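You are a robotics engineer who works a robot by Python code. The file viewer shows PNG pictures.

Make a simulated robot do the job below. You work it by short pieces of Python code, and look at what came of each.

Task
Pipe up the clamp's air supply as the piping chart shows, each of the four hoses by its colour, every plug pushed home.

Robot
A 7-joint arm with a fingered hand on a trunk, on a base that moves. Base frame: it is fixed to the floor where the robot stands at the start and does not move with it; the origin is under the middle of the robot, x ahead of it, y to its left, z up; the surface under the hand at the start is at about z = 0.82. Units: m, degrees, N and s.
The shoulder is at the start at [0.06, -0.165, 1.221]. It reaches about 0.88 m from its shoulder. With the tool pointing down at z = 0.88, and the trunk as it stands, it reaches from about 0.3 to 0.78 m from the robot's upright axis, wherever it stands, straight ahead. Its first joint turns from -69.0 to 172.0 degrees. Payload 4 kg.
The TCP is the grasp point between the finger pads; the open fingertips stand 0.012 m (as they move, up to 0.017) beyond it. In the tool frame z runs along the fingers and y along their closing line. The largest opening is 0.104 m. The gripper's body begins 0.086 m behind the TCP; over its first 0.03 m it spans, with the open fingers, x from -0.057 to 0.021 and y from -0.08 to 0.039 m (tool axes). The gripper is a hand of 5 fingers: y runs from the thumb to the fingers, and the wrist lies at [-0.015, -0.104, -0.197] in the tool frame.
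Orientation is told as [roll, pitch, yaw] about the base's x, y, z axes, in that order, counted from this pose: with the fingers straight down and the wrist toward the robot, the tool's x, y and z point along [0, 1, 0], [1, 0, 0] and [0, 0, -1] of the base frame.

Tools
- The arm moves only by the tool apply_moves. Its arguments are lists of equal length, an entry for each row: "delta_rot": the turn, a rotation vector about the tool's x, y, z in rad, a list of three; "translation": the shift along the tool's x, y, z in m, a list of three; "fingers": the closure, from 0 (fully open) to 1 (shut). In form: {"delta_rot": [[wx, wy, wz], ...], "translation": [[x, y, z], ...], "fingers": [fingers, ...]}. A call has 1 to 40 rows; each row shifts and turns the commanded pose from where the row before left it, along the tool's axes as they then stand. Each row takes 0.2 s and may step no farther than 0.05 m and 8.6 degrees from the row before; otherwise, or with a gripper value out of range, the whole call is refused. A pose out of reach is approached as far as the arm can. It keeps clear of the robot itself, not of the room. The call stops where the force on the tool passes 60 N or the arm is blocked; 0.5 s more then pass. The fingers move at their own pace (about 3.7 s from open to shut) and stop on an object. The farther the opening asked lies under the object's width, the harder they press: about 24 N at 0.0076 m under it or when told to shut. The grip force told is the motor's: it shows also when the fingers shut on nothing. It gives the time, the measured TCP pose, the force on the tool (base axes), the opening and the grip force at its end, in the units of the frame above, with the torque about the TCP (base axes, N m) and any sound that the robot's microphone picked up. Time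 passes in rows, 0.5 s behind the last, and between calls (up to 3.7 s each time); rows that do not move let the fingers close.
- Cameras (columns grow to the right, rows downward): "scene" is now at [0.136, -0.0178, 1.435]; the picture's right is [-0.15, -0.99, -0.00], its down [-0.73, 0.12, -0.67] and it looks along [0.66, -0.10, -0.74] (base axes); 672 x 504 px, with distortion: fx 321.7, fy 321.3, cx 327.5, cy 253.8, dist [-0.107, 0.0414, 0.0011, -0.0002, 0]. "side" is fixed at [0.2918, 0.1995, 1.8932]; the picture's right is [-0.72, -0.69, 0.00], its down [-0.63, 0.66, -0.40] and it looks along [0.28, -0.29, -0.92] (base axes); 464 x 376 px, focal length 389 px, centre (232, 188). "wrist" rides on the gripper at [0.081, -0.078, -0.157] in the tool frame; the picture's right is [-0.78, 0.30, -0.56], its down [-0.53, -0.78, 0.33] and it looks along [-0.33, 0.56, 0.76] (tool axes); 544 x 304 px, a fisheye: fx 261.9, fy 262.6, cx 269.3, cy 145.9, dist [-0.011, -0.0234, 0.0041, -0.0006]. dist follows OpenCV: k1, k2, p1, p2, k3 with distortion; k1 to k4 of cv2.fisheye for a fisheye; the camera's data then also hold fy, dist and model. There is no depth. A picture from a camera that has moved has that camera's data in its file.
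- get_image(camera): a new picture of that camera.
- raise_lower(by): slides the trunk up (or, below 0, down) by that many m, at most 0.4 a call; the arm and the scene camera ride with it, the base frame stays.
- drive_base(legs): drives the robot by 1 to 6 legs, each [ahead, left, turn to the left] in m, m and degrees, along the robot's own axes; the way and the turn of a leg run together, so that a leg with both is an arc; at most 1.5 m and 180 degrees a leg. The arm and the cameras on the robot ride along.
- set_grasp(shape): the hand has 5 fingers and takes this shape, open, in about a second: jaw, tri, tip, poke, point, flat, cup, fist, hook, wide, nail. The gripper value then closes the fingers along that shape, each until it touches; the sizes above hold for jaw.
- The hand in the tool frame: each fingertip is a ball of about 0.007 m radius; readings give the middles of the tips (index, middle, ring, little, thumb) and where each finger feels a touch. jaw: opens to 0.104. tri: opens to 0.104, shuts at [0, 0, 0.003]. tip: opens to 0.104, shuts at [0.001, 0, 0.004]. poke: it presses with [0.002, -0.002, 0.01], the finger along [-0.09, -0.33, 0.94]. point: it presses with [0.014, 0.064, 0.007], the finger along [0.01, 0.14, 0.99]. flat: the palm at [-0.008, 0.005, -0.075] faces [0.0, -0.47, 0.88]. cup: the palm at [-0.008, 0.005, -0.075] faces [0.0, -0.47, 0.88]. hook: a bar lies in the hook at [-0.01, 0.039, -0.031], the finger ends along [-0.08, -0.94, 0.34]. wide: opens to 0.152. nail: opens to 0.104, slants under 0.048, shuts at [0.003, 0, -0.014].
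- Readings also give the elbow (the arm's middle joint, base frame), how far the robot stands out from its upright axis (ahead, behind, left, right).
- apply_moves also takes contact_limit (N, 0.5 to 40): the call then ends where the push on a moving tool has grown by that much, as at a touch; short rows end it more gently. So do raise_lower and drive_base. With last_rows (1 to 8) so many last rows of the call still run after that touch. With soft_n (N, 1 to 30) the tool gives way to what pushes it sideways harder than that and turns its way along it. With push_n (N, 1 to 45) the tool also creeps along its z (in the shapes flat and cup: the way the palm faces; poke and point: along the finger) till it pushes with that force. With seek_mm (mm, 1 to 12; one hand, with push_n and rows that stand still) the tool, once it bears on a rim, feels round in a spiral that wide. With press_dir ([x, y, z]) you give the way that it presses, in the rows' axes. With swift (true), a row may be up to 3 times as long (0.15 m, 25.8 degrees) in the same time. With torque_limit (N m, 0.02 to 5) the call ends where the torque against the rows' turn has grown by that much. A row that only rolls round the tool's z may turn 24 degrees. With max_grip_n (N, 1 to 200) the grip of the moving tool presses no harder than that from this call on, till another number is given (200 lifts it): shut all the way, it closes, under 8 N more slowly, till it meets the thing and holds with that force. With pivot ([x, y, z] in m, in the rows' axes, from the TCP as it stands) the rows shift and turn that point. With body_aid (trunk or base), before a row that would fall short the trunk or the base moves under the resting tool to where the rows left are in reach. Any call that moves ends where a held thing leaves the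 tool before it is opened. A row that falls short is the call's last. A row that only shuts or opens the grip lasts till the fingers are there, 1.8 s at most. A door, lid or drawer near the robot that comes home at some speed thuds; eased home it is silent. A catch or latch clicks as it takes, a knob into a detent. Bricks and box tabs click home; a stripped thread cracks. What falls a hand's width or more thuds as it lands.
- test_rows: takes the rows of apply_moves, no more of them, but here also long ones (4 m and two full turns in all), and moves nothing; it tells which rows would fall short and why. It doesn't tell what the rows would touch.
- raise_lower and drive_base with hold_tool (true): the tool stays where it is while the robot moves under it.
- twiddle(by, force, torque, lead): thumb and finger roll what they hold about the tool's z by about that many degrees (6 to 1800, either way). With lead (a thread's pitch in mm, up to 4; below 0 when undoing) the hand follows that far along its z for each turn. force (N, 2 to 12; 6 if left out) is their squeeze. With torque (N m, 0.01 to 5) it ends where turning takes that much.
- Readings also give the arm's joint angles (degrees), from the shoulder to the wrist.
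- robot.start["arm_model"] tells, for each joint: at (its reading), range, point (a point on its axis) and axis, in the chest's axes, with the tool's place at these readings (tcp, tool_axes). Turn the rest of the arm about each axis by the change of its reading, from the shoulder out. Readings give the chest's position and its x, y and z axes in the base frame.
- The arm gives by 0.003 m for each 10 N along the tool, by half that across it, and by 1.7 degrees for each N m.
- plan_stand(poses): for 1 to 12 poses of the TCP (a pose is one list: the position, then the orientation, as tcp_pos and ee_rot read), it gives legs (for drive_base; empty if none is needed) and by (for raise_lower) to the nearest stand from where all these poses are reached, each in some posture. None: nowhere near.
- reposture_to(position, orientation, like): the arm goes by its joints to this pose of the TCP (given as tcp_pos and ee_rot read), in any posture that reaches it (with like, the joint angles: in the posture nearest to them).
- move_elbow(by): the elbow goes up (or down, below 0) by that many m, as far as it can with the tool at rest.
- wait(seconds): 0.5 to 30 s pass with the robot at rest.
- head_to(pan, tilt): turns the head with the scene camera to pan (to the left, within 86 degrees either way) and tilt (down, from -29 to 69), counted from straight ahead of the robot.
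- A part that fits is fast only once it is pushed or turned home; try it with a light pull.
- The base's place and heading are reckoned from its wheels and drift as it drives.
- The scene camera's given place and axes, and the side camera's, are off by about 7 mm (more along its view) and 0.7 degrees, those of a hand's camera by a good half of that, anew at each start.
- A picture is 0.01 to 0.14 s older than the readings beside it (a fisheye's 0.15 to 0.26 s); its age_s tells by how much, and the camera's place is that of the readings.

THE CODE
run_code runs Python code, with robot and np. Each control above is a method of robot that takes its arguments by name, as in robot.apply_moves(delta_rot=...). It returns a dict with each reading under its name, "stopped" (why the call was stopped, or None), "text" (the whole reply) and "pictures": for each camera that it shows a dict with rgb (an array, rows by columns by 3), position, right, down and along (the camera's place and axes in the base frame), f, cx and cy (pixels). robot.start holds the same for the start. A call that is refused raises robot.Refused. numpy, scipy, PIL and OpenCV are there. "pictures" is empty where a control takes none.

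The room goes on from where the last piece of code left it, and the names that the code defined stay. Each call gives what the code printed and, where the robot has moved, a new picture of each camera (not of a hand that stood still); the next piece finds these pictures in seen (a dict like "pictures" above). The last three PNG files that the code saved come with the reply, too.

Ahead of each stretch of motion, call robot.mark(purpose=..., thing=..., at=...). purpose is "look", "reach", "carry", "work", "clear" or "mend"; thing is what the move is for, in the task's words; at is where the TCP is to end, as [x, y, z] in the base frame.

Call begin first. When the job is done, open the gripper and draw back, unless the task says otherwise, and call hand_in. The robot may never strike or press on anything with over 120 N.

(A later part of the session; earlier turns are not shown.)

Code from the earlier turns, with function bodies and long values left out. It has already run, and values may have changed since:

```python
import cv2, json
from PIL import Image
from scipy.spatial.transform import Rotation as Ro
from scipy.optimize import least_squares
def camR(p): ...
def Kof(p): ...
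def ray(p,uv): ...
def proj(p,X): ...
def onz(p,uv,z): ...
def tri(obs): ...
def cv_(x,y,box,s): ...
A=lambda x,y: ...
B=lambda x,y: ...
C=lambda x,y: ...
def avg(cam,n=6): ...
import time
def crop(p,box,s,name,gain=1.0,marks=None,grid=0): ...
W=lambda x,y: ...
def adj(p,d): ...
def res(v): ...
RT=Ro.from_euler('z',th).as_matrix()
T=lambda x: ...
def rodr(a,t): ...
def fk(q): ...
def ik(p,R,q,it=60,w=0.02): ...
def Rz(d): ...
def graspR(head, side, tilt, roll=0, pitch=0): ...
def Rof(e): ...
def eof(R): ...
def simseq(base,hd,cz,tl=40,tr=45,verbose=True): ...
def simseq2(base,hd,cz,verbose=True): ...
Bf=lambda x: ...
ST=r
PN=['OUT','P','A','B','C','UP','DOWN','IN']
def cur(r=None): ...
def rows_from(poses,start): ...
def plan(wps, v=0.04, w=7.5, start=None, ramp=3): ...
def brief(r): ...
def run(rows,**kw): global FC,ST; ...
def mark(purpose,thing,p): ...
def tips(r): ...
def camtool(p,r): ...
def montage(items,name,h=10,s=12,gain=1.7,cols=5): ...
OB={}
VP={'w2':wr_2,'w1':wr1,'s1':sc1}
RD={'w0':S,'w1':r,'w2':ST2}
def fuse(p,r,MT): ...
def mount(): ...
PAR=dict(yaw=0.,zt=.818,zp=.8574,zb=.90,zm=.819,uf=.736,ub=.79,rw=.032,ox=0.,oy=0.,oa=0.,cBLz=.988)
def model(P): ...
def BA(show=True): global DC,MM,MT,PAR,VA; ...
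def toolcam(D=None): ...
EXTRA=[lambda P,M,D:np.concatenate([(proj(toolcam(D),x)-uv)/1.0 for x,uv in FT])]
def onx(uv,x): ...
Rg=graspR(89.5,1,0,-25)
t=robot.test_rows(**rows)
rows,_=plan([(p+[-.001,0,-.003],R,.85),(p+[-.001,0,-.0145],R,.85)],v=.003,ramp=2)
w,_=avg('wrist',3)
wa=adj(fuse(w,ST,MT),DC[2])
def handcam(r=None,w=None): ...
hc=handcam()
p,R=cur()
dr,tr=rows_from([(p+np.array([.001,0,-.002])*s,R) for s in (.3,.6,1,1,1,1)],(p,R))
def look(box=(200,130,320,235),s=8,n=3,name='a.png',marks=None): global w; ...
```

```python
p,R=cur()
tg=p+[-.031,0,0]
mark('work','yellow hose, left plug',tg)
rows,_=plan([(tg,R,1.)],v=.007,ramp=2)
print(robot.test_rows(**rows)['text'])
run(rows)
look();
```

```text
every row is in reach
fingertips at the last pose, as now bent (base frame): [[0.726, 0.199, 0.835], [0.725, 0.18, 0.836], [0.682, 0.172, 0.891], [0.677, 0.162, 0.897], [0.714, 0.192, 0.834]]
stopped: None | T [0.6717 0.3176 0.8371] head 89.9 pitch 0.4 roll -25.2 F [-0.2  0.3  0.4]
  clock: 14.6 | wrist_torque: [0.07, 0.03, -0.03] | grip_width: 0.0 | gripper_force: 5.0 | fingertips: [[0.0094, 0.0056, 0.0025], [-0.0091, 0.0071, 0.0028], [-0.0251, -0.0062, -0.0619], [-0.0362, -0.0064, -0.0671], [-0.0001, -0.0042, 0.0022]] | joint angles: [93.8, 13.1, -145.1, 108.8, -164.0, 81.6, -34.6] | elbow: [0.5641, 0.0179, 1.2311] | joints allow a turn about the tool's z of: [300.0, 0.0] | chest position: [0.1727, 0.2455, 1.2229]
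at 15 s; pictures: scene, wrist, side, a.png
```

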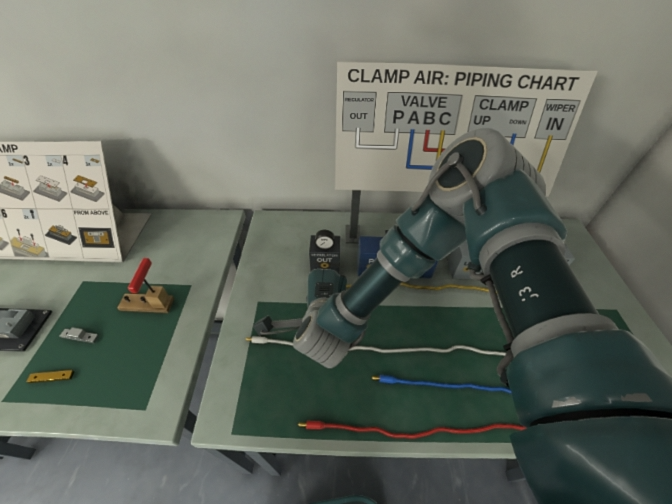

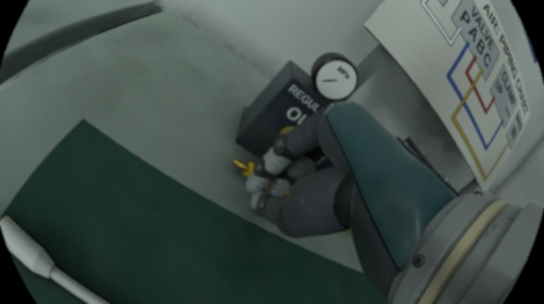

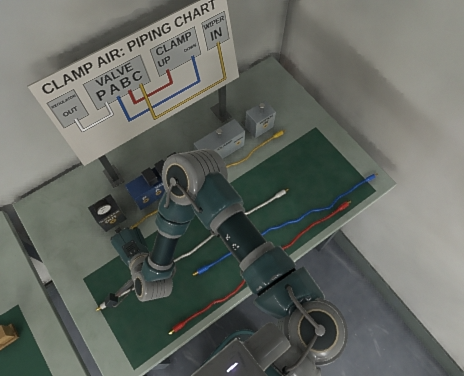

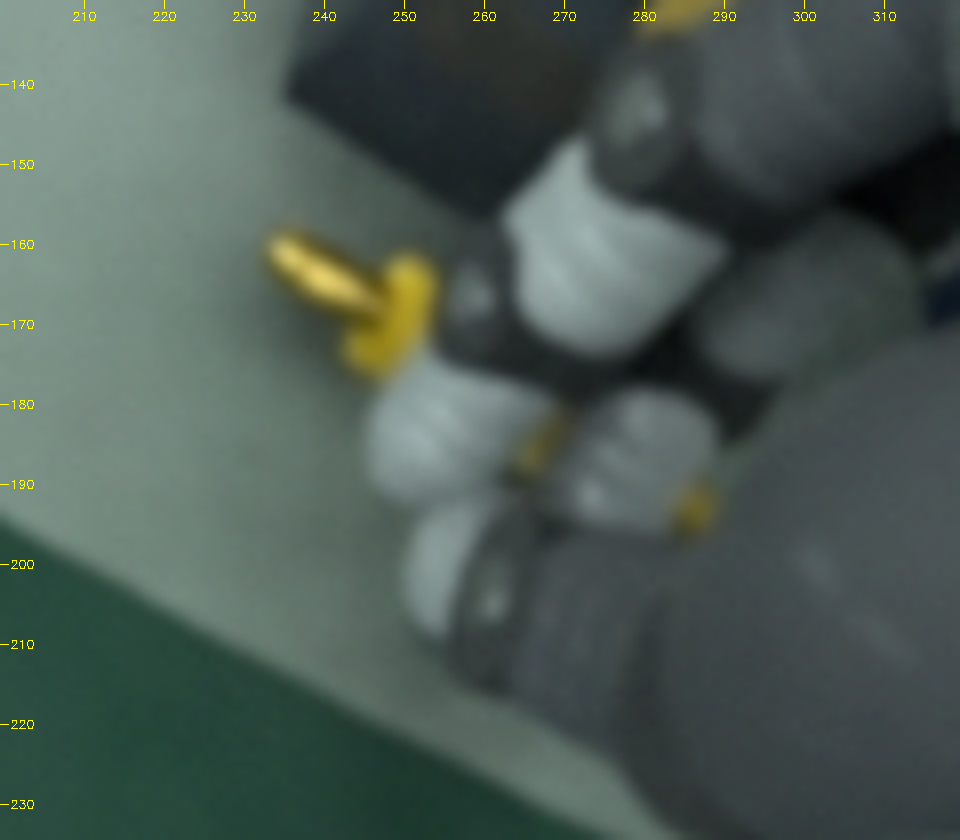

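```python
VP['w5']=w; RD['w5']=ST
hc=handcam()
for uv in ((233.3,159.8),(247,168)): print(onz(hc,uv,.827))
print(onz(hc,(234.7,142),.8205))
print(np.round(Ro.from_matrix(np.eye(3)).as_rotvec()))
crop(w,(0,60,380,304),3.5,'a.png',1.6,None,20);
```

```text
[0.7015 0.3443 0.827 ]
[0.7019 0.3305 0.827 ]
[0.7356 0.3441 0.8205]
[0. 0. 0.]
at 15 s; pictures: a.png
```

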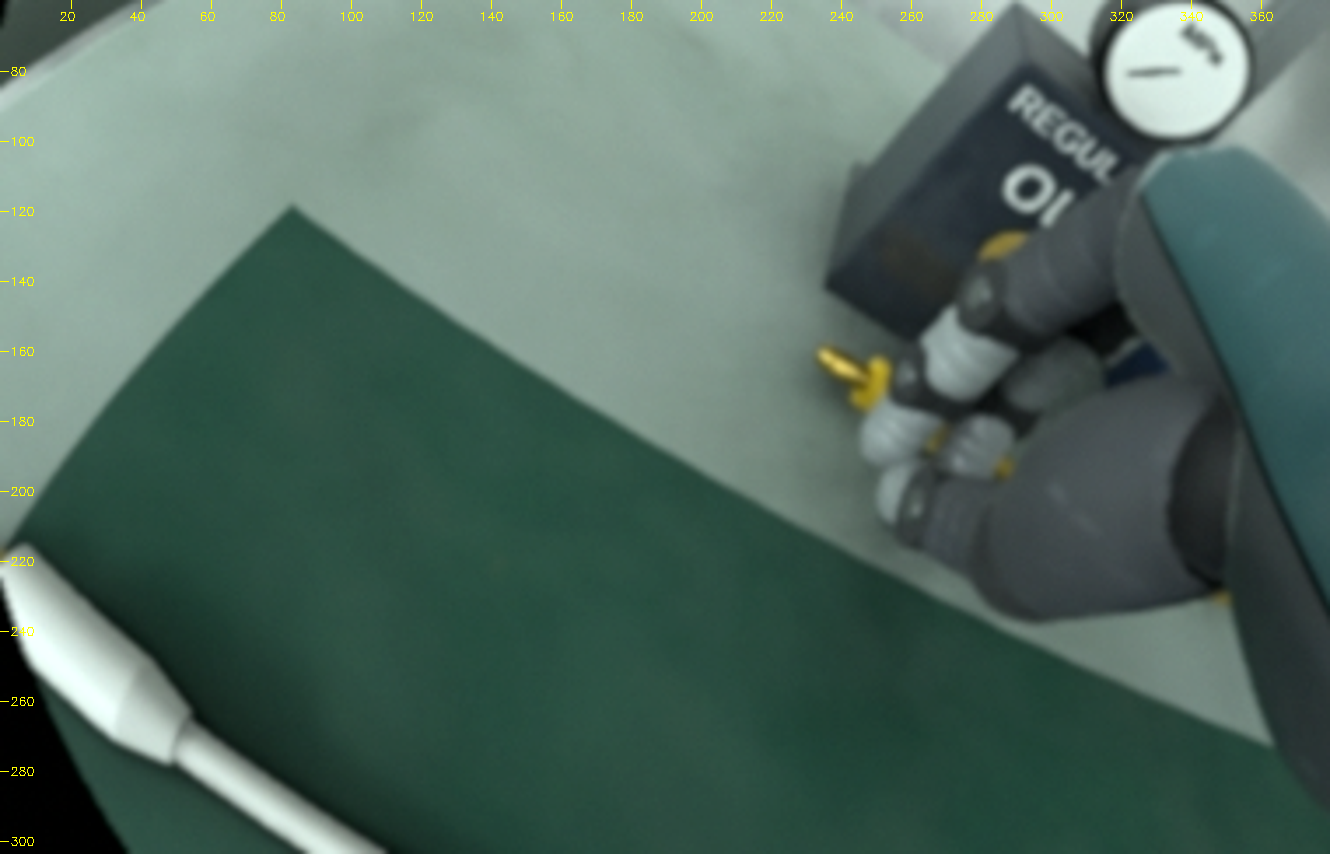

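```python
tg=[.660,.313,.862]
mark('mend','yellow hose, left plug',tg)
rows,_=plan([(tg,graspR(90,1,0,-13),.6)],v=.02,w=5,ramp=2)
run(rows)
ST=robot.set_grasp(shape='tip'); FC=0; brief(ST)
tg=[.692,.313,.853]
mark('reach','yellow hose, left plug',tg)
rows,_=plan([(tg,graspR(90,1,0,-13),.82)],v=.0027,ramp=3); rows['fingers']=[.82]*len(rows['fingers']); print(len(rows['fingers']))
run(rows)
look((200,100,340,245),8);
```

```text
stopped: None | T [0.6586 0.3136 0.8625] head 89.8 pitch -0.0 roll -13.2 F [-0.   0.1  0.1]
  clock: 16.0 | wrist_torque: [0.0, -0.01, 0.01] | grip_width: 0.0391 | gripper_force: 0.0 | fingertips: [[0.0096, 0.0282, 0.0046], [-0.0081, 0.0277, 0.0043], [-0.0247, -0.0074, -0.0562], [-0.0363, -0.0081, -0.0622], [0.0001, -0.0281, 0.0023]] | joint angles: [96.2, 23.4, -134.6, 113.2, -154.6, 73.5, -50.4] | elbow: [0.5451, -0.0362, 1.2429] | joints allow a turn about the tool's z of: [290.0, -20.0] | chest position: [0.1727, 0.2451, 1.2234]
stopped: None | T [0.6585 0.3136 0.8624] head 89.8 pitch -0.0 roll -13.2 F [0.3 0.5 0.4]
  clock: 16.9 | wrist_torque: [0.03, 0.05, 0.03] | grip_width: 0.09 | gripper_force: 0.1 | fingertips: [[-0.0004, 0.058, 0.0019], [-0.0091, -0.0044, -0.0443], [-0.0247, -0.0074, -0.0562], [-0.0363, -0.0081, -0.0622], [-0.0004, -0.0591, 0.0017]] | joint angles: [96.2, 23.3, -134.7, 113.2, -154.7, 73.6, -50.3] | elbow: [0.545, -0.0368, 1.2452] | chest position: [0.1721, 0.2455, 1.2219]
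15
stopped: None | T [0.6941 0.3122 0.8516] head 89.8 pitch -0.2 roll -13.0 F [-0.3 -0.3 -0.5]
  clock: 22.1 | wrist_torque: [-0.01, 0.0, 0.0] | grip_width: 0.0191 | gripper_force: 0.0 | fingertips: [[0.0, 0.0158, 0.0041], [-0.0093, -0.0037, -0.0473], [-0.0248, -0.0067, -0.0555], [-0.0358, -0.0077, -0.0606], [0.0005, -0.018, 0.0028]] | joint angles: [93.1, 25.0, -131.5, 106.4, -154.8, 69.2, -56.1] | elbow: [0.5398, -0.0427, 1.228] | joints allow a turn about the tool's z of: [320.0, -70.0] | chest position: [0.1722, 0.2454, 1.2219]
at 22 s; pictures: scene, wrist, side, a.png
```

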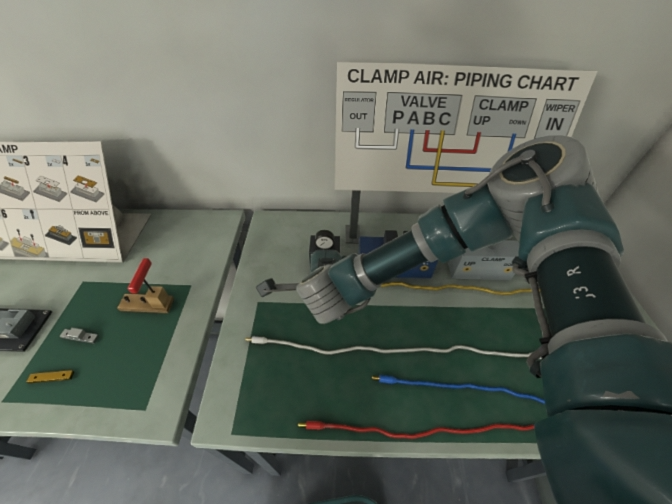

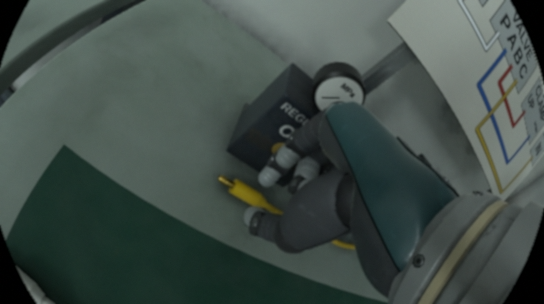

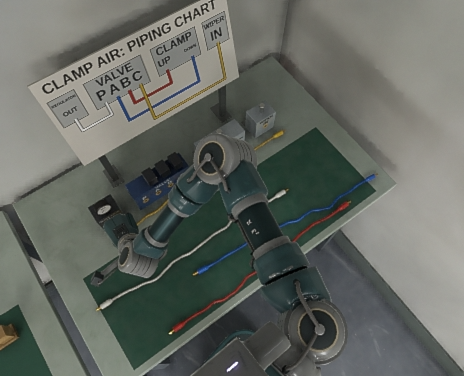

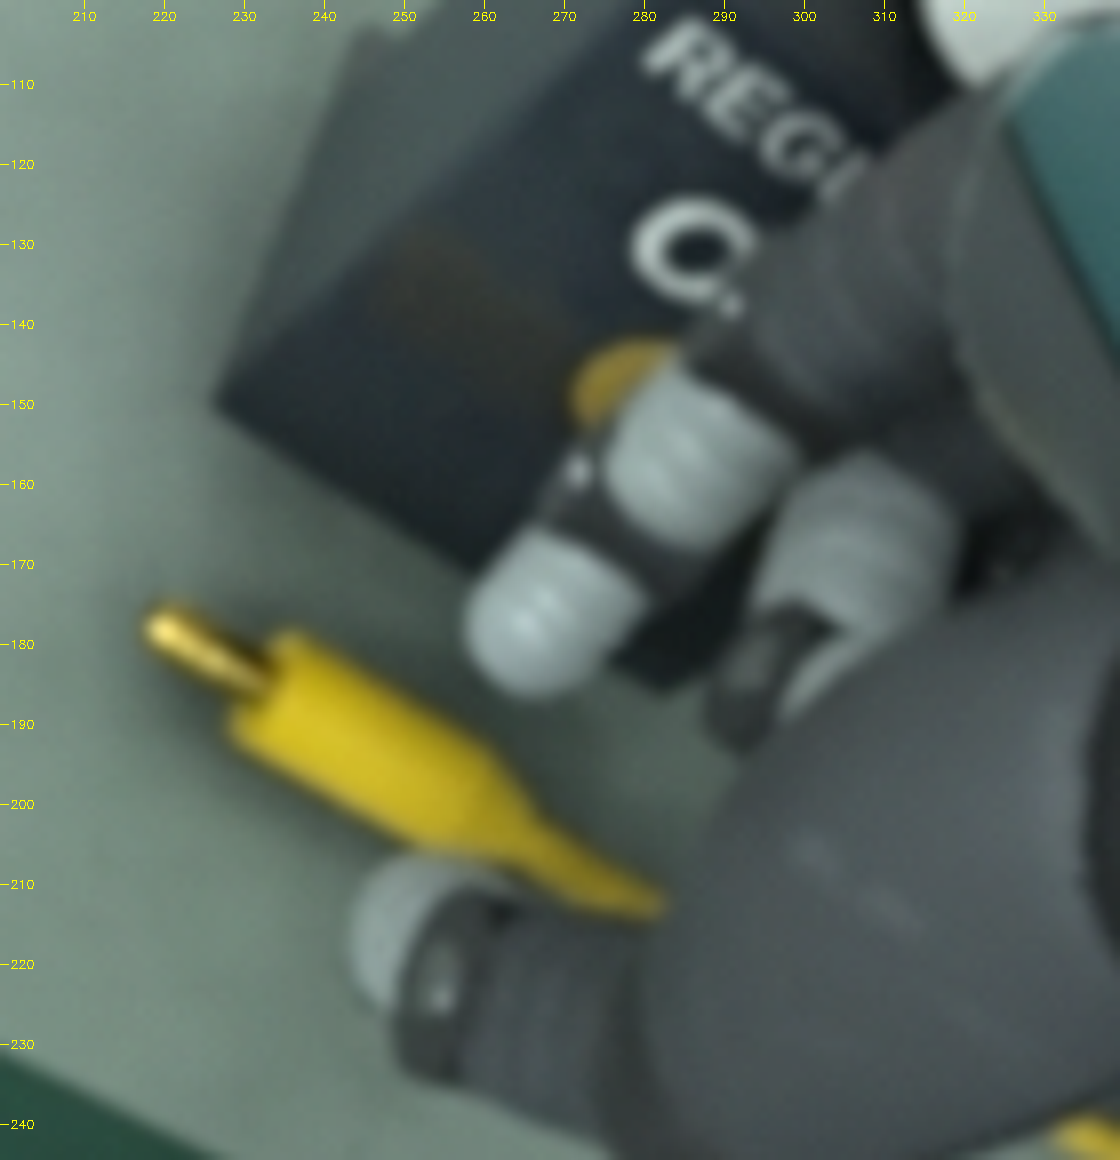

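```python
from scipy.ndimage import map_coordinates, gaussian_filter
VP['w6']=w; RD['w6']=ST
PAR.setdefault('vw',.026);PAR.setdefault('kw',.026);PAR.setdefault('iw',.037)
HM=np.zeros((304,544),np.uint8)
cv2.fillPoly(HM,[np.array([(238,222),(242,185),(255,150),(275,118),(325,96),(360,96),(410,140),(460,190),(544,195),(544,304),(385,304),(345,250),(290,262),(245,242)])],1)
yy,xx=np.mgrid[:304,:544]; HM[np.hypot(xx-269.3,yy-145.9)>272]=1
HM0=HM.copy(); cv2.fillPoly(HM0,[np.array([(218,280),(222,250),(310,165),(262,140),(268,112),(325,96),(350,250),(240,290)])],1)
def segs():
    L=[('m1','m2'),('m2','m3'),('m3','m4'),('m4','m1')]
    for n in 'rvki':
        L+=[(n+a,n+b) for a,b in (('FLB','FRB'),('FLB','FLT'),('FRB','FRT'),('FLT','FRT'),('FLT','BLT'),('FRT','BRT'),('BLT','BRT'),('FLB','BLB'),('FRB','BRB'),('BLB','BLT'),('BRB','BRT'))]
    return L
def hidden(c,X,M):
    c=T(c);X=T(X);h=np.zeros(len(X),bool); bx=[]
    for n in 'rvki':
        a,b=T(M[n+'FRB']),T(M[n+'BLT']); bx.append((a+[.0007,.0007,-.01],b-.0007))
    for k in 'ABC': a=T(M[k]); bx.append((a+[.005,-.017,.045],a+[.048,.017,.08]))
    a=T(M['OUT']); bx.append((a+[.01,-.021,.045],a+[.042,.021,.085]))
    d=X-c
    for lo,hi in bx:
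        t1=(lo-c)/d;t2=(hi-c)/d; tn=np.minimum(t1,t2).max(1); tf=np.maximum(t1,t2).min(1); h|=(tn<tf)&(tn<1)&(tf>0)
    return h
def edges(cam,M,mask=None,rng=4.,thr=3.0):
    img=cam['f32'] if 'f32' in cam else cam['rgb'].astype(float); img=gaussian_filter(img,(.7,.7,0)); out=[]; H,Wd=img.shape[:2]
    ss=np.arange(-rng-1,rng+1.01,.25)
    for a,b in segs():
        Ln=np.linalg.norm(M[a]-M[b]); st=.012 if a[0]=='m' else .006
        t=np.arange(.006,Ln-.005,st)/Ln; X=M[a]+t[:,None]*(M[b]-M[a])
        c=(X-cam['position'])@camR(cam); ok=(c[:,2]/np.linalg.norm(c,axis=1)>.5)&~hidden(cam['position'],X,M)
        if ok.sum()<2: continue
        t=t[ok];X=X[ok];u=proj(cam,X);d=proj(cam,X+1e-3*(M[b]-M[a])/Ln)-u; d/=np.linalg.norm(d,axis=1)[:,None]
        for ti,ui,di in zip(t,u,d):
            if not(6<ui[0]<Wd-7 and 6<ui[1]<H-7) or (mask is not None and mask[int(ui[1]),int(ui[0])]): continue
            n=np.array([-di[1],di[0]]); pr=0
            for o in (-1.5,0,1.5):
                q=ui+o*di+ss[:,None]*n; pr=pr+np.stack([map_coordinates(img[...,k],[q[:,1],q[:,0]],order=1) for k in range(3)],1)/3
            g=np.linalg.norm(pr[4:]-pr[:-4],axis=1); sg=ss[2:-2]; i=g.argmax()
            if g[i]<thr or i<4 or i>len(g)-5: continue
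            wv=np.clip(g-.6*g[i],0,None)*(np.abs(sg-sg[i])<2); out.append((a,b,ti,ui+n*(wv@sg/wv.sum()),n,g[i]))
    return out
def eres(cam,E,M):
    X=np.array([M[e[0]]+e[2]*(M[e[1]]-M[e[0]]) for e in E]); return ((proj(cam,X)-np.array([e[3] for e in E]))*np.array([e[4] for e in E])).sum(1)
def rob(r,s=.4): return np.sign(r)*np.sqrt(np.log1p((r/s)**2))
def showedges(cam,E,M,name,s=2.5):
    im=crop(cam,(0,0,cam['rgb'].shape[1],cam['rgb'].shape[0]),s,None,1.5); r=eres(cam,E,M)
    for e,x in zip(E,r): cv2.circle(im,tuple(int(v) for v in (e[3]+.5)*s),1,(0,255,0) if abs(x)<.4 else (255,255,0) if abs(x)<.8 else (255,0,0),-1)
    Image.fromarray(im).save(name)
ED={}
def BA2(iters=2,show=True):
    global PAR,DC,MM,MT,VA,NV
    MT=mount(); keys=list(PAR); vs=list(VP); base={v:(fuse(VP[v],RD[v],MT) if v in RD else VP[v]) for v in vs}
    nk=len(keys)
    def camof(v,P,D,n):
        c=adj(base[v],D['sdw'.index(v[0])]+n)
        if v[1:]=='0':
            Rg=Rz(np.degrees(P['oa'])); c['position']=Rg@c['position']+[P['ox'],P['oy'],0]; c['right'],c['down'],c['along']=(Rg@camR(c)).T
        return c
    def unpack(x):
        P=dict(zip(keys,x)); D=x[nk:nk+18].reshape(3,6); N=x[nk+18:].reshape(-1,6)
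        return P,D,N,{v:camof(v,P,D,n) for v,n in zip(vs,N)}
    def f(x):
        P,D,N,cams=unpack(x); M=model(P); r=[]
        for v in vs:
            if v in OB:
                ks=list(OB[v]); sg=np.array([.15 if k in PN else .5 for k in ks])*(1.5 if v[1:]=='0' else 1)
                r+=list(((proj(cams[v],[M[k] for k in ks]).reshape(-1,2)-np.array([OB[v][k] for k in ks]))/sg[:,None]).ravel())
            r+=list(.6*rob(eres(cams[v],ED[v],M)))
        r+=list(D.ravel()/np.array([.004,.004,.007,.007,.007,.007]*2+[.002,.002,.0035,.004,.004,.004]))
        r+=list((N/np.array([.0008]*3+[.002]*3)).ravel()); r.append((P['zm']-P['zt']-.0005)/.001); r.append((P['zt']-.8205)/.001)
        for e in EXTRA: r+=list(np.atleast_1d(e(P,M,D)))
        return np.array(r)
    x=np.r_[[PAR[k] for k in keys],DC.ravel(),np.concatenate([NV.get(v,np.zeros(6)) for v in vs])]
    for it in range(iters):
        P,D,N,cams=unpack(x); M=model(P)
        for v in vs: ED[v]=edges(cams[v],M,(HM0 if v in('w0','w1') else HM) if v[0]=='w' else None,rng=(4 if it==0 else 2.5) if v[0]=='w' else 2,thr=4 if v[0]=='w' else 7)
        o=least_squares(f,x,x_scale=.01,max_nfev=15); x=o.x
    PAR,DC,N,VA=unpack(x); NV=dict(zip(vs,N)); MM=model(PAR); sg=np.sqrt(np.diag(np.linalg.pinv(o.jac.T@o.jac)))
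    if show:
        print('cost',o.cost,len(o.fun)); print({k:(round(PAR[k],4),round(s*1000,1)) for k,s in zip(keys,sg)}); print(DC); print(dict(zip(vs,np.round(N*1000,1))))
NV={}
t0=time.time(); BA2(); print(time.time()-t0)
showedges(VA['w6'],ED['w6'],MM,'a.png'); showedges(VA['s1'],ED['s1'],MM,'b.png'); showedges(VA['w1'],ED['w1'],MM,'c.png')
```

```text
cost 216.32426570752855 2922
{'yaw': (-0.0029, 2.5), 'zt': (0.8202, 0.8), 'zp': (0.8585, 0.8), 'zb': (0.9037, 0.8), 'zm': (0.8195, 0.9), 'uf': (0.7373, 1.2), 'ub': (0.7906, 1.2), 'rw': (0.0342, 0.1), 'ox': (0.0059, 1.3), 'oy': (0.0022, 1.6), 'oa': (0.0003, 1.8), 'cBLz': (0.9895, 1.1), 'vOUT': (0.31, 0.9), 'vP': (0.2033, 0.9), 'vA': (0.1612, 0.9), 'vB': (0.1194, 0.9), 'vC': (0.0772, 0.9), 'vUP': (-0.0246, 1.0), 'vDOWN': (-0.1246, 1.1), 'vIN': (-0.2295, 1.2), 'yLu': (0.7075, 1.3), 'yLv': (0.3441, 1.0), 'yRu': (0.707, 1.6), 'yRv': (-0.2863, 1.6), 'wLu': (0.559, 1.5), 'wLv': (0.4676, 1.1), 'wRu': (0.5357, 1.6), 'wRv': (-0.1645, 1.4), 'bLu': (0.4879, 1.6), 'bLv': (0.2091, 1.0), 'bRu': (0.4156, 2.0), 'bRv': (-0.4193, 2.2), 'rLu': (0.3983, 1.7), 'rLv': (0.3428, 1.1), 'rRu': (0.3976, 1.7), 'rRv': (-0.2908, 1.5), 'mu0': (0.3769, 1.6), 'mu1': (0.6561, 1.3), 'mv0': (-0.3787, 1.5), 'mv1': (0.4594, 1.1), 'cBLu': (0.8567, 1.6), 'cBLv': (0.2908, 1.0), 'vw': (0.0264, 0.2), 'kw': (0.0248, 0.2), 'iw': (0.0374, 0.3)}
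[[ 0.0017  0.0015 -0.0003 -0.0056 -0.005   0.0004]
 [ 0.0021  0.0006 -0.0024  0.0009  0.0025 -0.0026]
 [ 0.002  -0.0018 -0.0046 -0.0023  0.0022  0.0036]]
{'w2': array([-0.4, -0.7,  0.5,  0.1, -0. , -1.2]), 'w1': array([ 0.3,  0.1,  0.3,  0.8,  0.5, -0.1]), 's1': array([ 0.1, -0. ,  0.2,  0.3,  0.5, -0.2]), 's0': array([-0. ,  0.1, -0.3, -0.7, -0.9,  0.2]), 'd0': array([ 0.1,  0. , -0. ,  0.1,  0.2, -0.2]), 'w0': array([-0. , -0.1,  0.4,  0.3, -0.6,  1.7]), 'w3': array([ 0.4,  1. , -0.1, -0.8,  0.7, -0.5]), 'w4': array([-0.4, -0.4, -0.3, -0.6, -0.3,  0.9]), 'w5': array([ 0.2, -0.1, -0.1, -0.6,  0.4,  0.5]), 'w6': array([ 0.2, -0.1, -0.9,  0.1, -0.1, -0.3])}
28.631730556488037
at 22 s; pictures: a.png, b.png, c.png
```

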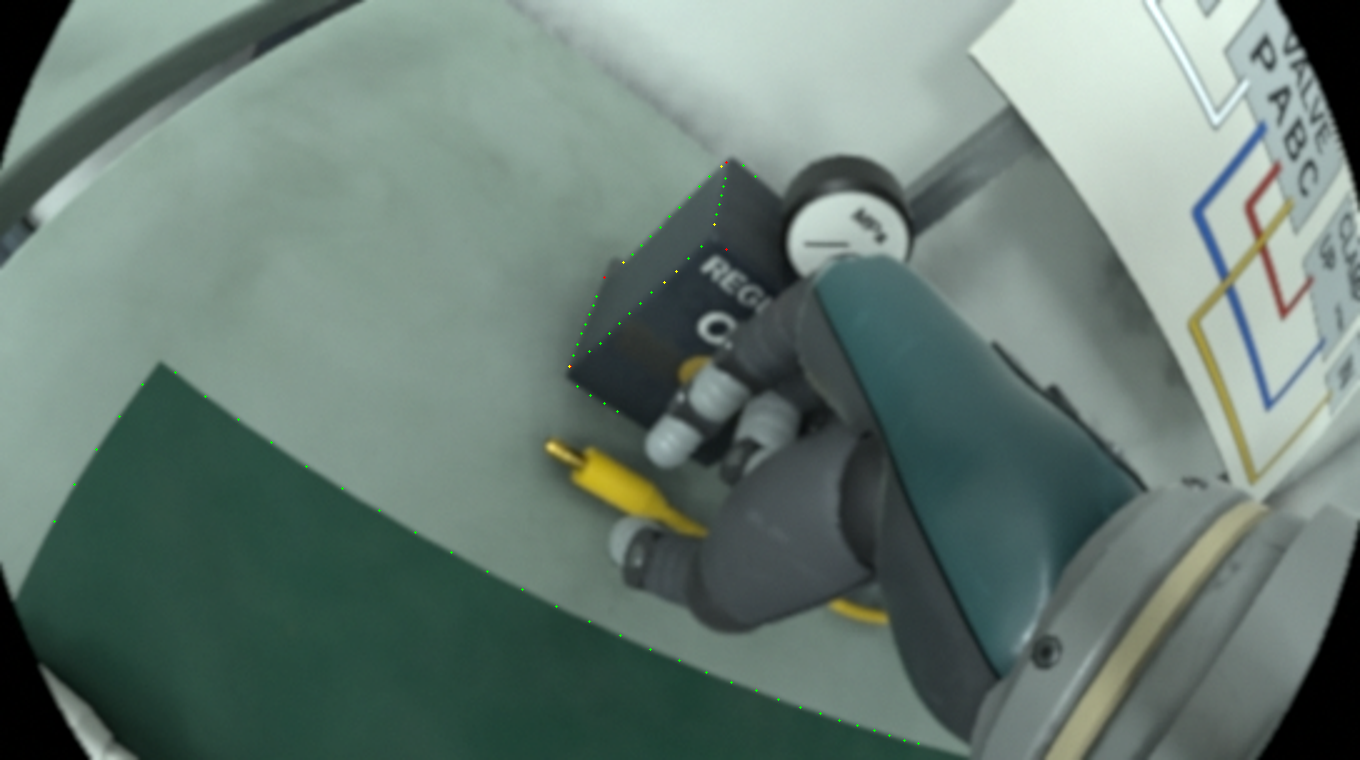

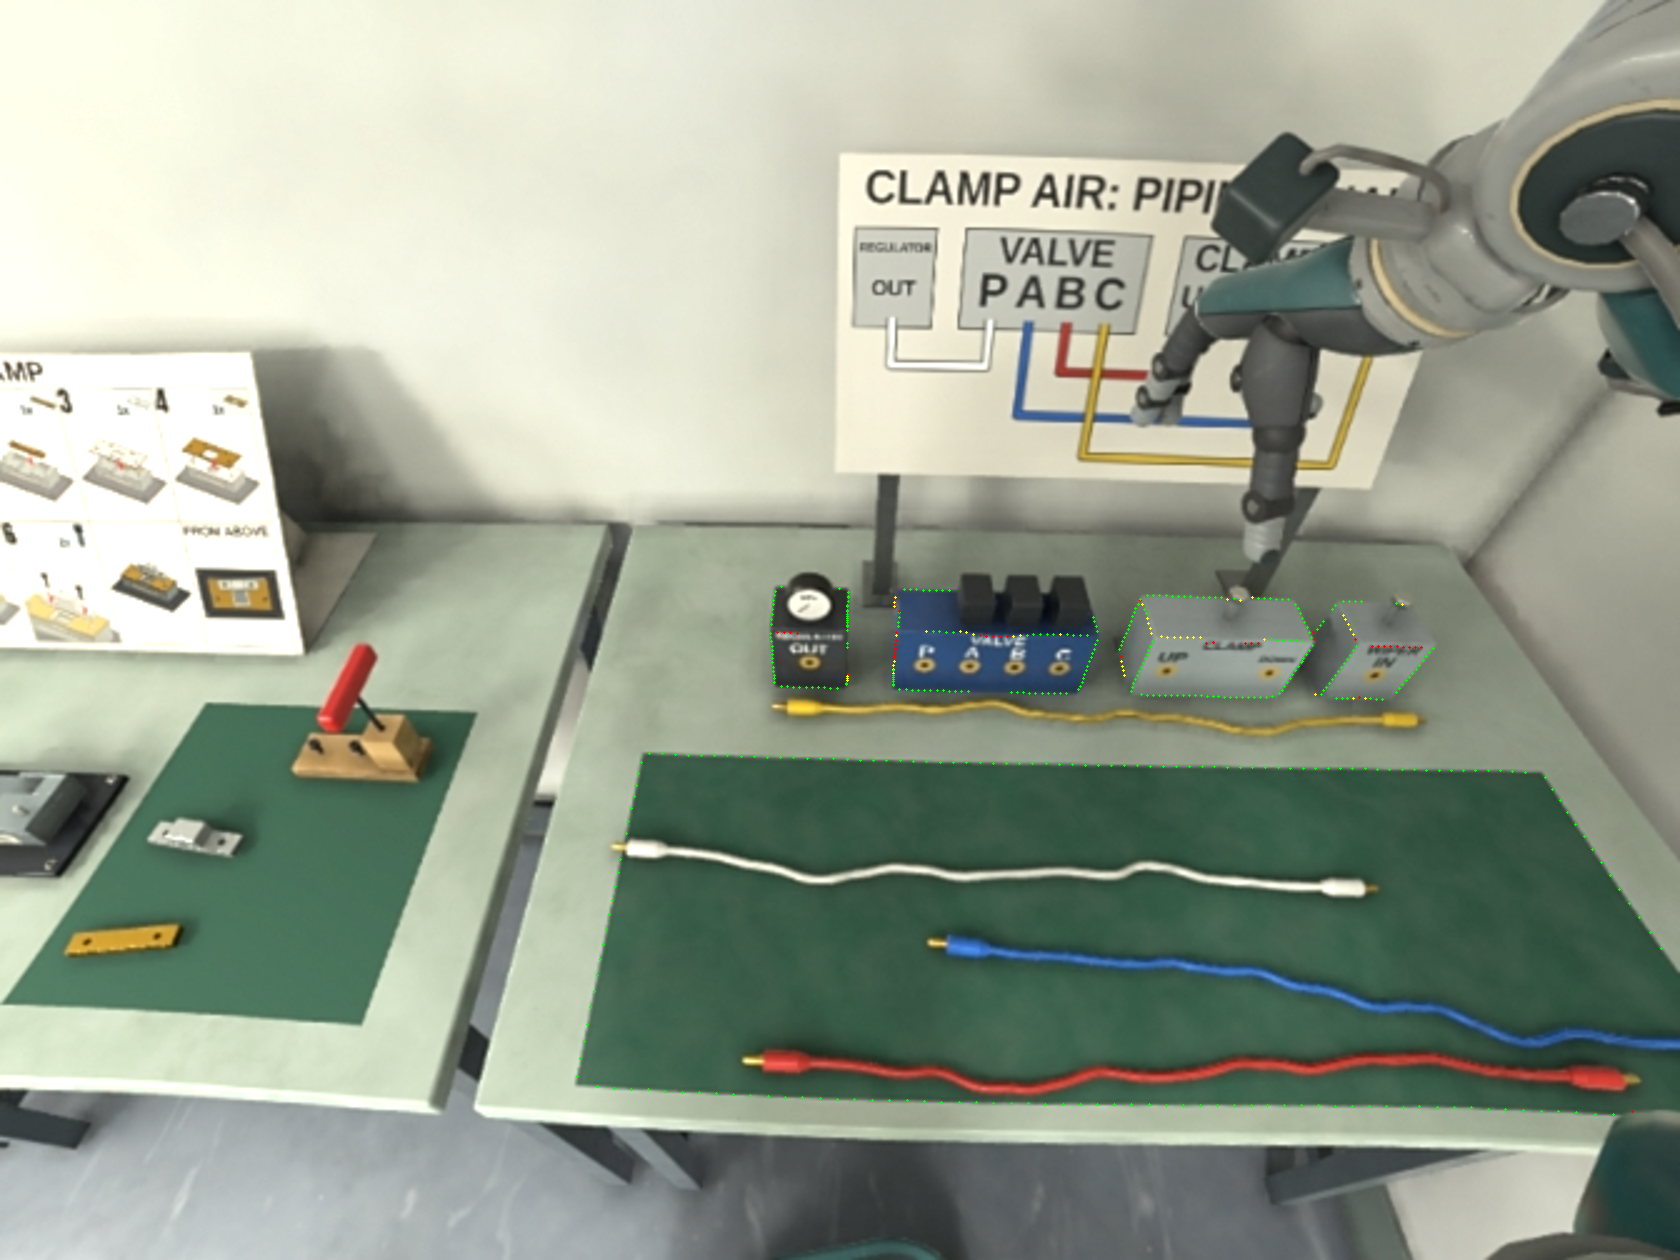

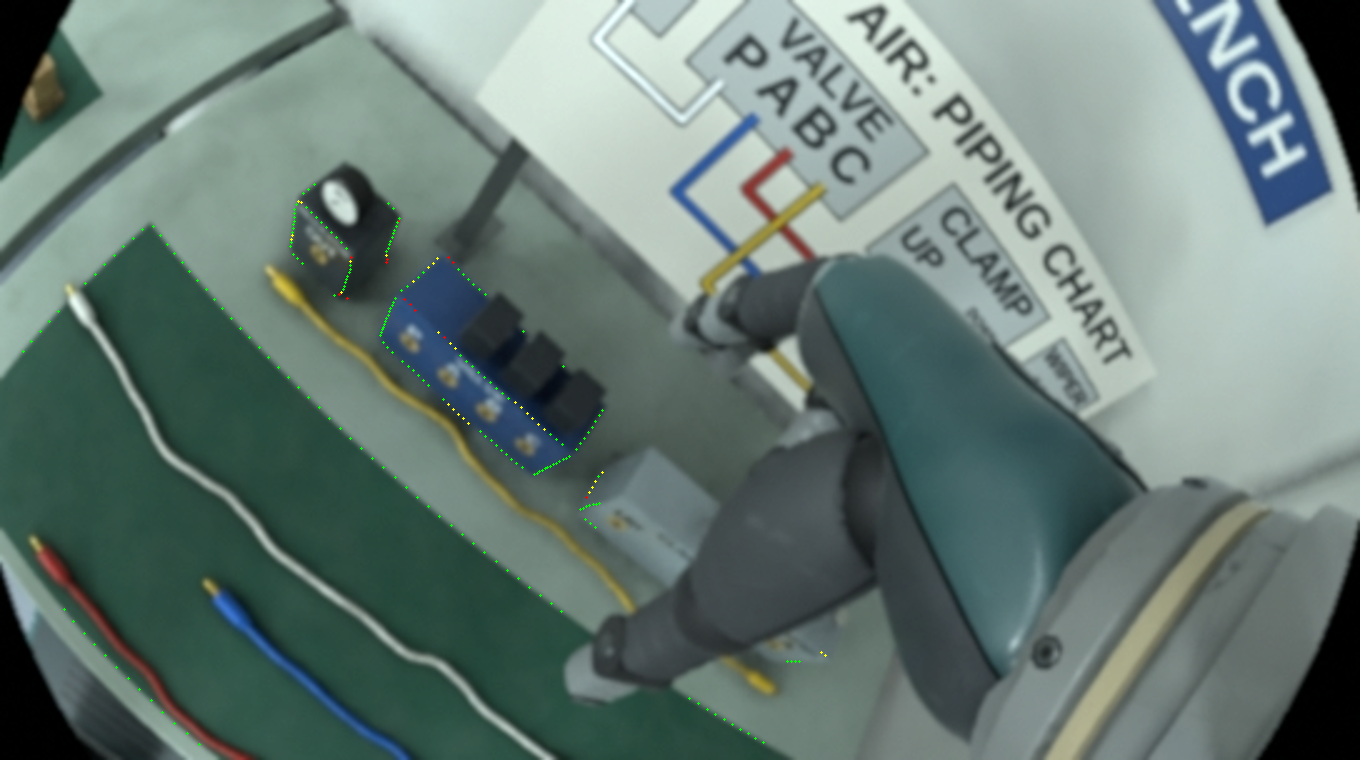

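```python
def toT(c):
    q=dict(c); q['position']=T(c['position']); q['right'],q['down'],q['along']=(RT.T@camR(c)).T; return q
def toolof(cT):
    tc=toolcam(); R=camR(cT)@camR(tc).T; return cT['position']-R@tc['position'],R
def desc(p,R):
    a=R[:,0]; return '%s head %.1f pitch %.1f roll %.1f'%(p,np.degrees(np.arctan2(a[1],a[0])),np.degrees(np.arcsin(a[2])),-np.degrees(np.arcsin(R[2,1])))
def localize(w,r=None,name=None,pts=None):
    r=r or ST; b=fuse(w,r,MT); n=np.zeros(6)
    for it in range(3):
        E=edges(adj(b,DC[2]+n),MM,HM,rng=(5,3,2.5)[it],thr=4)
        def f(n):
            c=adj(b,DC[2]+n)
            return np.r_[.6*rob(eres(c,E,MM),(1.5,.6,.4)[it]) if E else [],n/np.array([.0008]*3+[.002]*3),np.concatenate([(proj(c,MM[k])-uv)/.2 for k,uv in pts.items()]) if pts else []]
        o=least_squares(f,n,x_scale=.001); n=o.x
    c=adj(b,DC[2]+n)
    if name: showedges(c,E,MM,name)
    cT=toT(c); print('seen pose',desc(*toolof(cT)),'edges',len(E),'inl',int((np.abs(eres(c,E,MM))<.4).sum()) if E else 0,'n',np.round(n*1000,1))
    return cT
DIM=np.array([.014,.0022,.026,.0065,.009,.004])
def axis(h,p): h,p=np.radians([h,p]); return np.array([np.cos(h)*np.cos(p),np.sin(h)*np.cos(p),np.sin(p)])
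def sil(c,F,a,dim=None):
    Lp,rp,Lb,rb,Lt,rt=DIM if dim is None else dim
    d=F-c['position']; d/=np.linalg.norm(d); n=np.cross(a,d); n/=np.linalg.norm(n); f=np.cross(d,n); f*=np.sign(f@a); m=np.cross(n,a); m*=np.sign(m@f)
    X=[];N=[]
    for sg in (-1,1):
        for s in np.linspace(.0045,Lp-.003,5): X.append(F+s*a+sg*rp*n);N.append(sg*n)
        for s in np.linspace(.002,Lb-.002,12): X.append(F-s*a+sg*rb*n);N.append(sg*n)
        for s in (.3,.5,.7): X.append(F-(Lb+s*Lt)*a+sg*(rb+(rt-rb)*s)*n);N.append(sg*n-.3*f)
        for t in (.68,.8): X.append(F+rb*(sg*t*n+np.sqrt(1-t*t)*m));N.append(f+sg*n*abs(m@f)*t/np.sqrt(1-t*t))
    for t in (-.5,-.2,.2,.5): e=np.cos(t)*f+np.sin(t)*n; X.append(F+(Lp-rp)*a+rp*e);N.append(e)
    X=np.array(X);N=np.array(N); u=proj(c,X); nn=proj(c,X+1e-3*N)-u
    return u,nn/np.linalg.norm(nn,axis=1)[:,None]
def snap(c,u,nn,rng,thr=4):
    img=gaussian_filter(c['f32'] if 'f32' in c else c['rgb'].astype(float),(.5,.5,0)); ss=np.arange(-rng-1,rng+1.01,.25); out=np.full_like(u,np.nan)
    for j,(ui,n) in enumerate(zip(u,nn)):
        q=ui+ss[:,None]*n; pr=np.stack([map_coordinates(img[...,k],[q[:,1],q[:,0]],order=1) for k in range(3)],1)
        mu=pr.mean(1,keepdims=True); pr=(pr-mu)*2.5+mu*.6
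        g=np.linalg.norm(pr[4:]-pr[:-4],axis=1); sg=ss[2:-2]; i=g.argmax()
        if g[i]<thr or i<2 or i>len(g)-3: continue
        wv=np.clip(g-.7*g[i],0,None)*(np.abs(sg-sg[i])<1.6); out[j]=ui+n*(wv@sg/wv.sum())
    return out
def fitplug(c,pose,x0,prior=None,occl=(),name='a.png',dims=False,s=12):
    x=np.array(x0,float); k=len(x)
    if dims: x=np.r_[x,DIM[:4]]
    g=lambda x:sil(c,*pose(x[:k]),np.r_[x[k:],DIM[4:]] if dims else None)
    for rng in (2.5,2,1.5,1.5):
        u,nn=g(x); e=snap(c,u,nn,rng); ok=~np.isnan(e[:,0])
        for (cx,cy,rr) in occl: ok&=np.hypot(u[:,0]-cx,u[:,1]-cy)>rr
        o=least_squares(lambda x:np.r_[rob(((g(x)[0]-e)*nn).sum(1)[ok],.6),prior(x) if prior else []],x,x_scale=np.where(np.abs(x)>1,1,.001)); x=o.x
    u,_=g(x); lo=np.floor(u.min(0)-12); hi=np.ceil(u.max(0)+12); im=crop(c,(*lo,*hi),s,None,1.5,None,10)
    for q in u: cv2.circle(im,tuple(int(v) for v in (q-lo+.5)*s),2,(255,0,255),-1)
    for q in e[ok]: cv2.circle(im,tuple(int(v) for v in (q-lo+.5)*s),1,(0,255,255),-1)
    if name: Image.fromarray(im).save(name)
    return x
ZT=.8203
def plug_on_table(c,tip,rear,**kw):
    z=ZT+DIM[3]; t=onz(c,tip,z); a=t-onz(c,rear,z); a/=np.linalg.norm(a); F=t-DIM[0]*a
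    x=fitplug(c,lambda x:(np.array([x[0],x[1],z]),axis(x[2],0)),[F[0],F[1],np.degrees(np.arctan2(a[1],a[0]))],**kw); print('plug front u,v,head',x); return x
c6=toT(VA['w6']); print(desc(*toolof(c6))); c=localize(w)
x=plug_on_table(c6,(217.5,176.8),(264,204),dims=True)
plug_on_table(toT(VA['w2']),(210.4,182),(250,204.3),dims=True,name='b.png');
plug_on_table(toT(VA['w2']),(21.5,250),(70,289),dims=True,name='c.png');
```

```text
[0.6927 0.3127 0.852 ] head 89.9 pitch -0.2 roll -12.9
seen pose [0.6927 0.3127 0.852 ] head 89.9 pitch -0.2 roll -12.9 edges 79 inl 69 n [ 0.2 -0.1 -0.9  0.2 -0.1 -0.3]
plug front u,v,head [ 0.7033  0.3294 90.4341  0.0139  0.0018  0.0226  0.0061]
plug front u,v,head [ 0.7087  0.3291 90.2768  0.0143  0.0022  0.0223  0.0061]
plug front u,v,head [ 0.559   0.4532 89.452   0.0141  0.0016  0.0246  0.0069]
at 22 s; pictures: a.png, b.png, c.png
```

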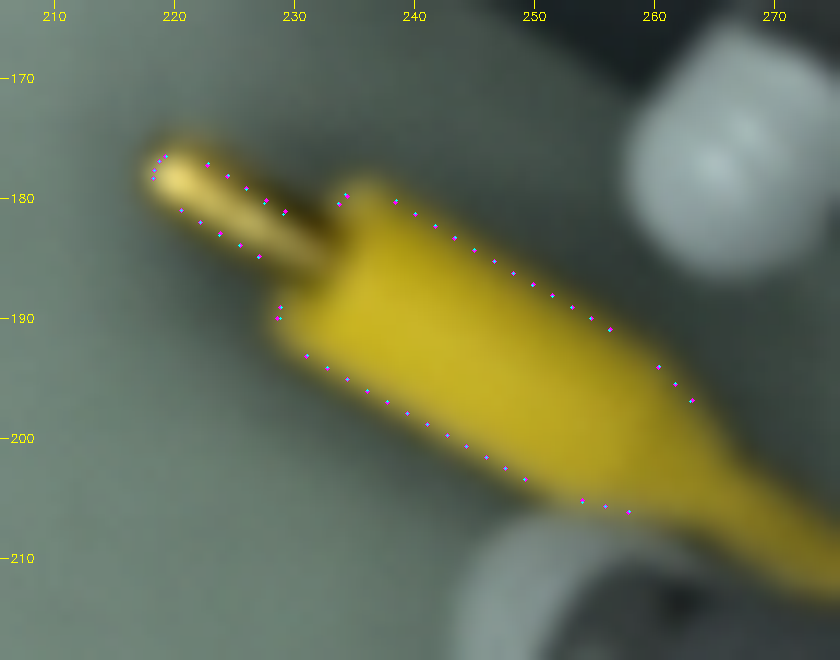

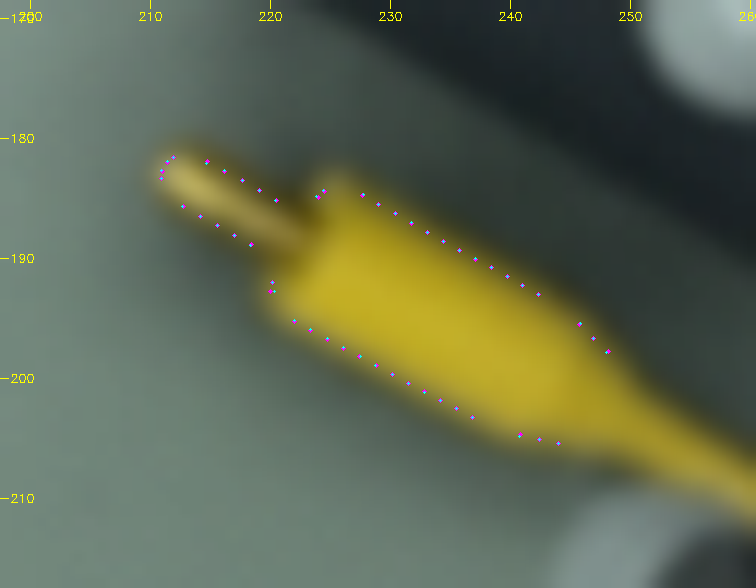

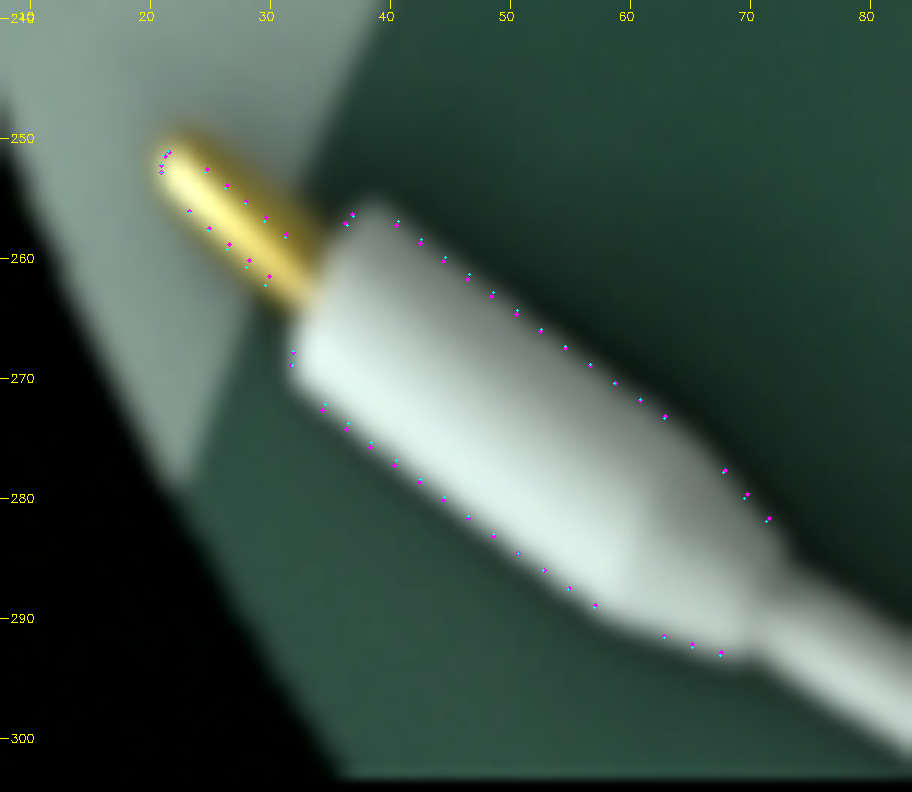

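```python
DIM[:4]=[.014,.002,.023,.0062]
TL=10
st=toolof(c)
rows,_=plan([([.7003,.3137,.846],graspR(90.3,1,TL,-10.5),.82),([.7003,.3137,.8372],graspR(90.3,1,TL,-10),.82),([.6925,.3137,.8330],graspR(90.3,1,TL,0),.82)],v=.006,w=3,start=st,ramp=2)
print(len(rows['fingers']),robot.test_rows(**rows)['text'])
mark('reach','yellow hose, left plug',[.6925,.3137,.833])
run(rows,contact_limit=8)
look(); c=localize(w)
```

```text
10 every row is in reach
fingertips at the last pose, as now bent (base frame): [[0.754, 0.182, 0.829], [0.732, 0.167, 0.878], [0.726, 0.151, 0.883], [0.723, 0.139, 0.887], [0.721, 0.187, 0.83]]
stopped: None | T [0.6941 0.314  0.833 ] head 90.7 pitch 9.9 roll 0.3 F [ 0.6 -0.7 -0.4]
  clock: 24.7 | wrist_torque: [-0.03, 0.0, -0.03] | grip_width: 0.0191 | gripper_force: 0.1 | fingertips: [[-0.0001, 0.0154, 0.0037], [-0.0093, -0.0037, -0.0473], [-0.0248, -0.0067, -0.0555], [-0.0358, -0.0077, -0.0606], [0.0012, -0.0178, 0.0028]] | joint angles: [89.2, 33.5, -124.1, 101.9, -146.0, 51.3, -66.7] | elbow: [0.5223, -0.0862, 1.2056] | joints allow a turn about the tool's z of: [290.0, -90.0] | chest position: [0.1724, 0.2459, 1.2227]
seen pose [0.6929 0.3136 0.8328] head 90.6 pitch 9.9 roll 0.3 edges 87 inl 69 n [ 0.1  0.5 -0.1 -1.3 -0.6  0.8]
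at 25 s; pictures: scene, wrist, side, a.png
```

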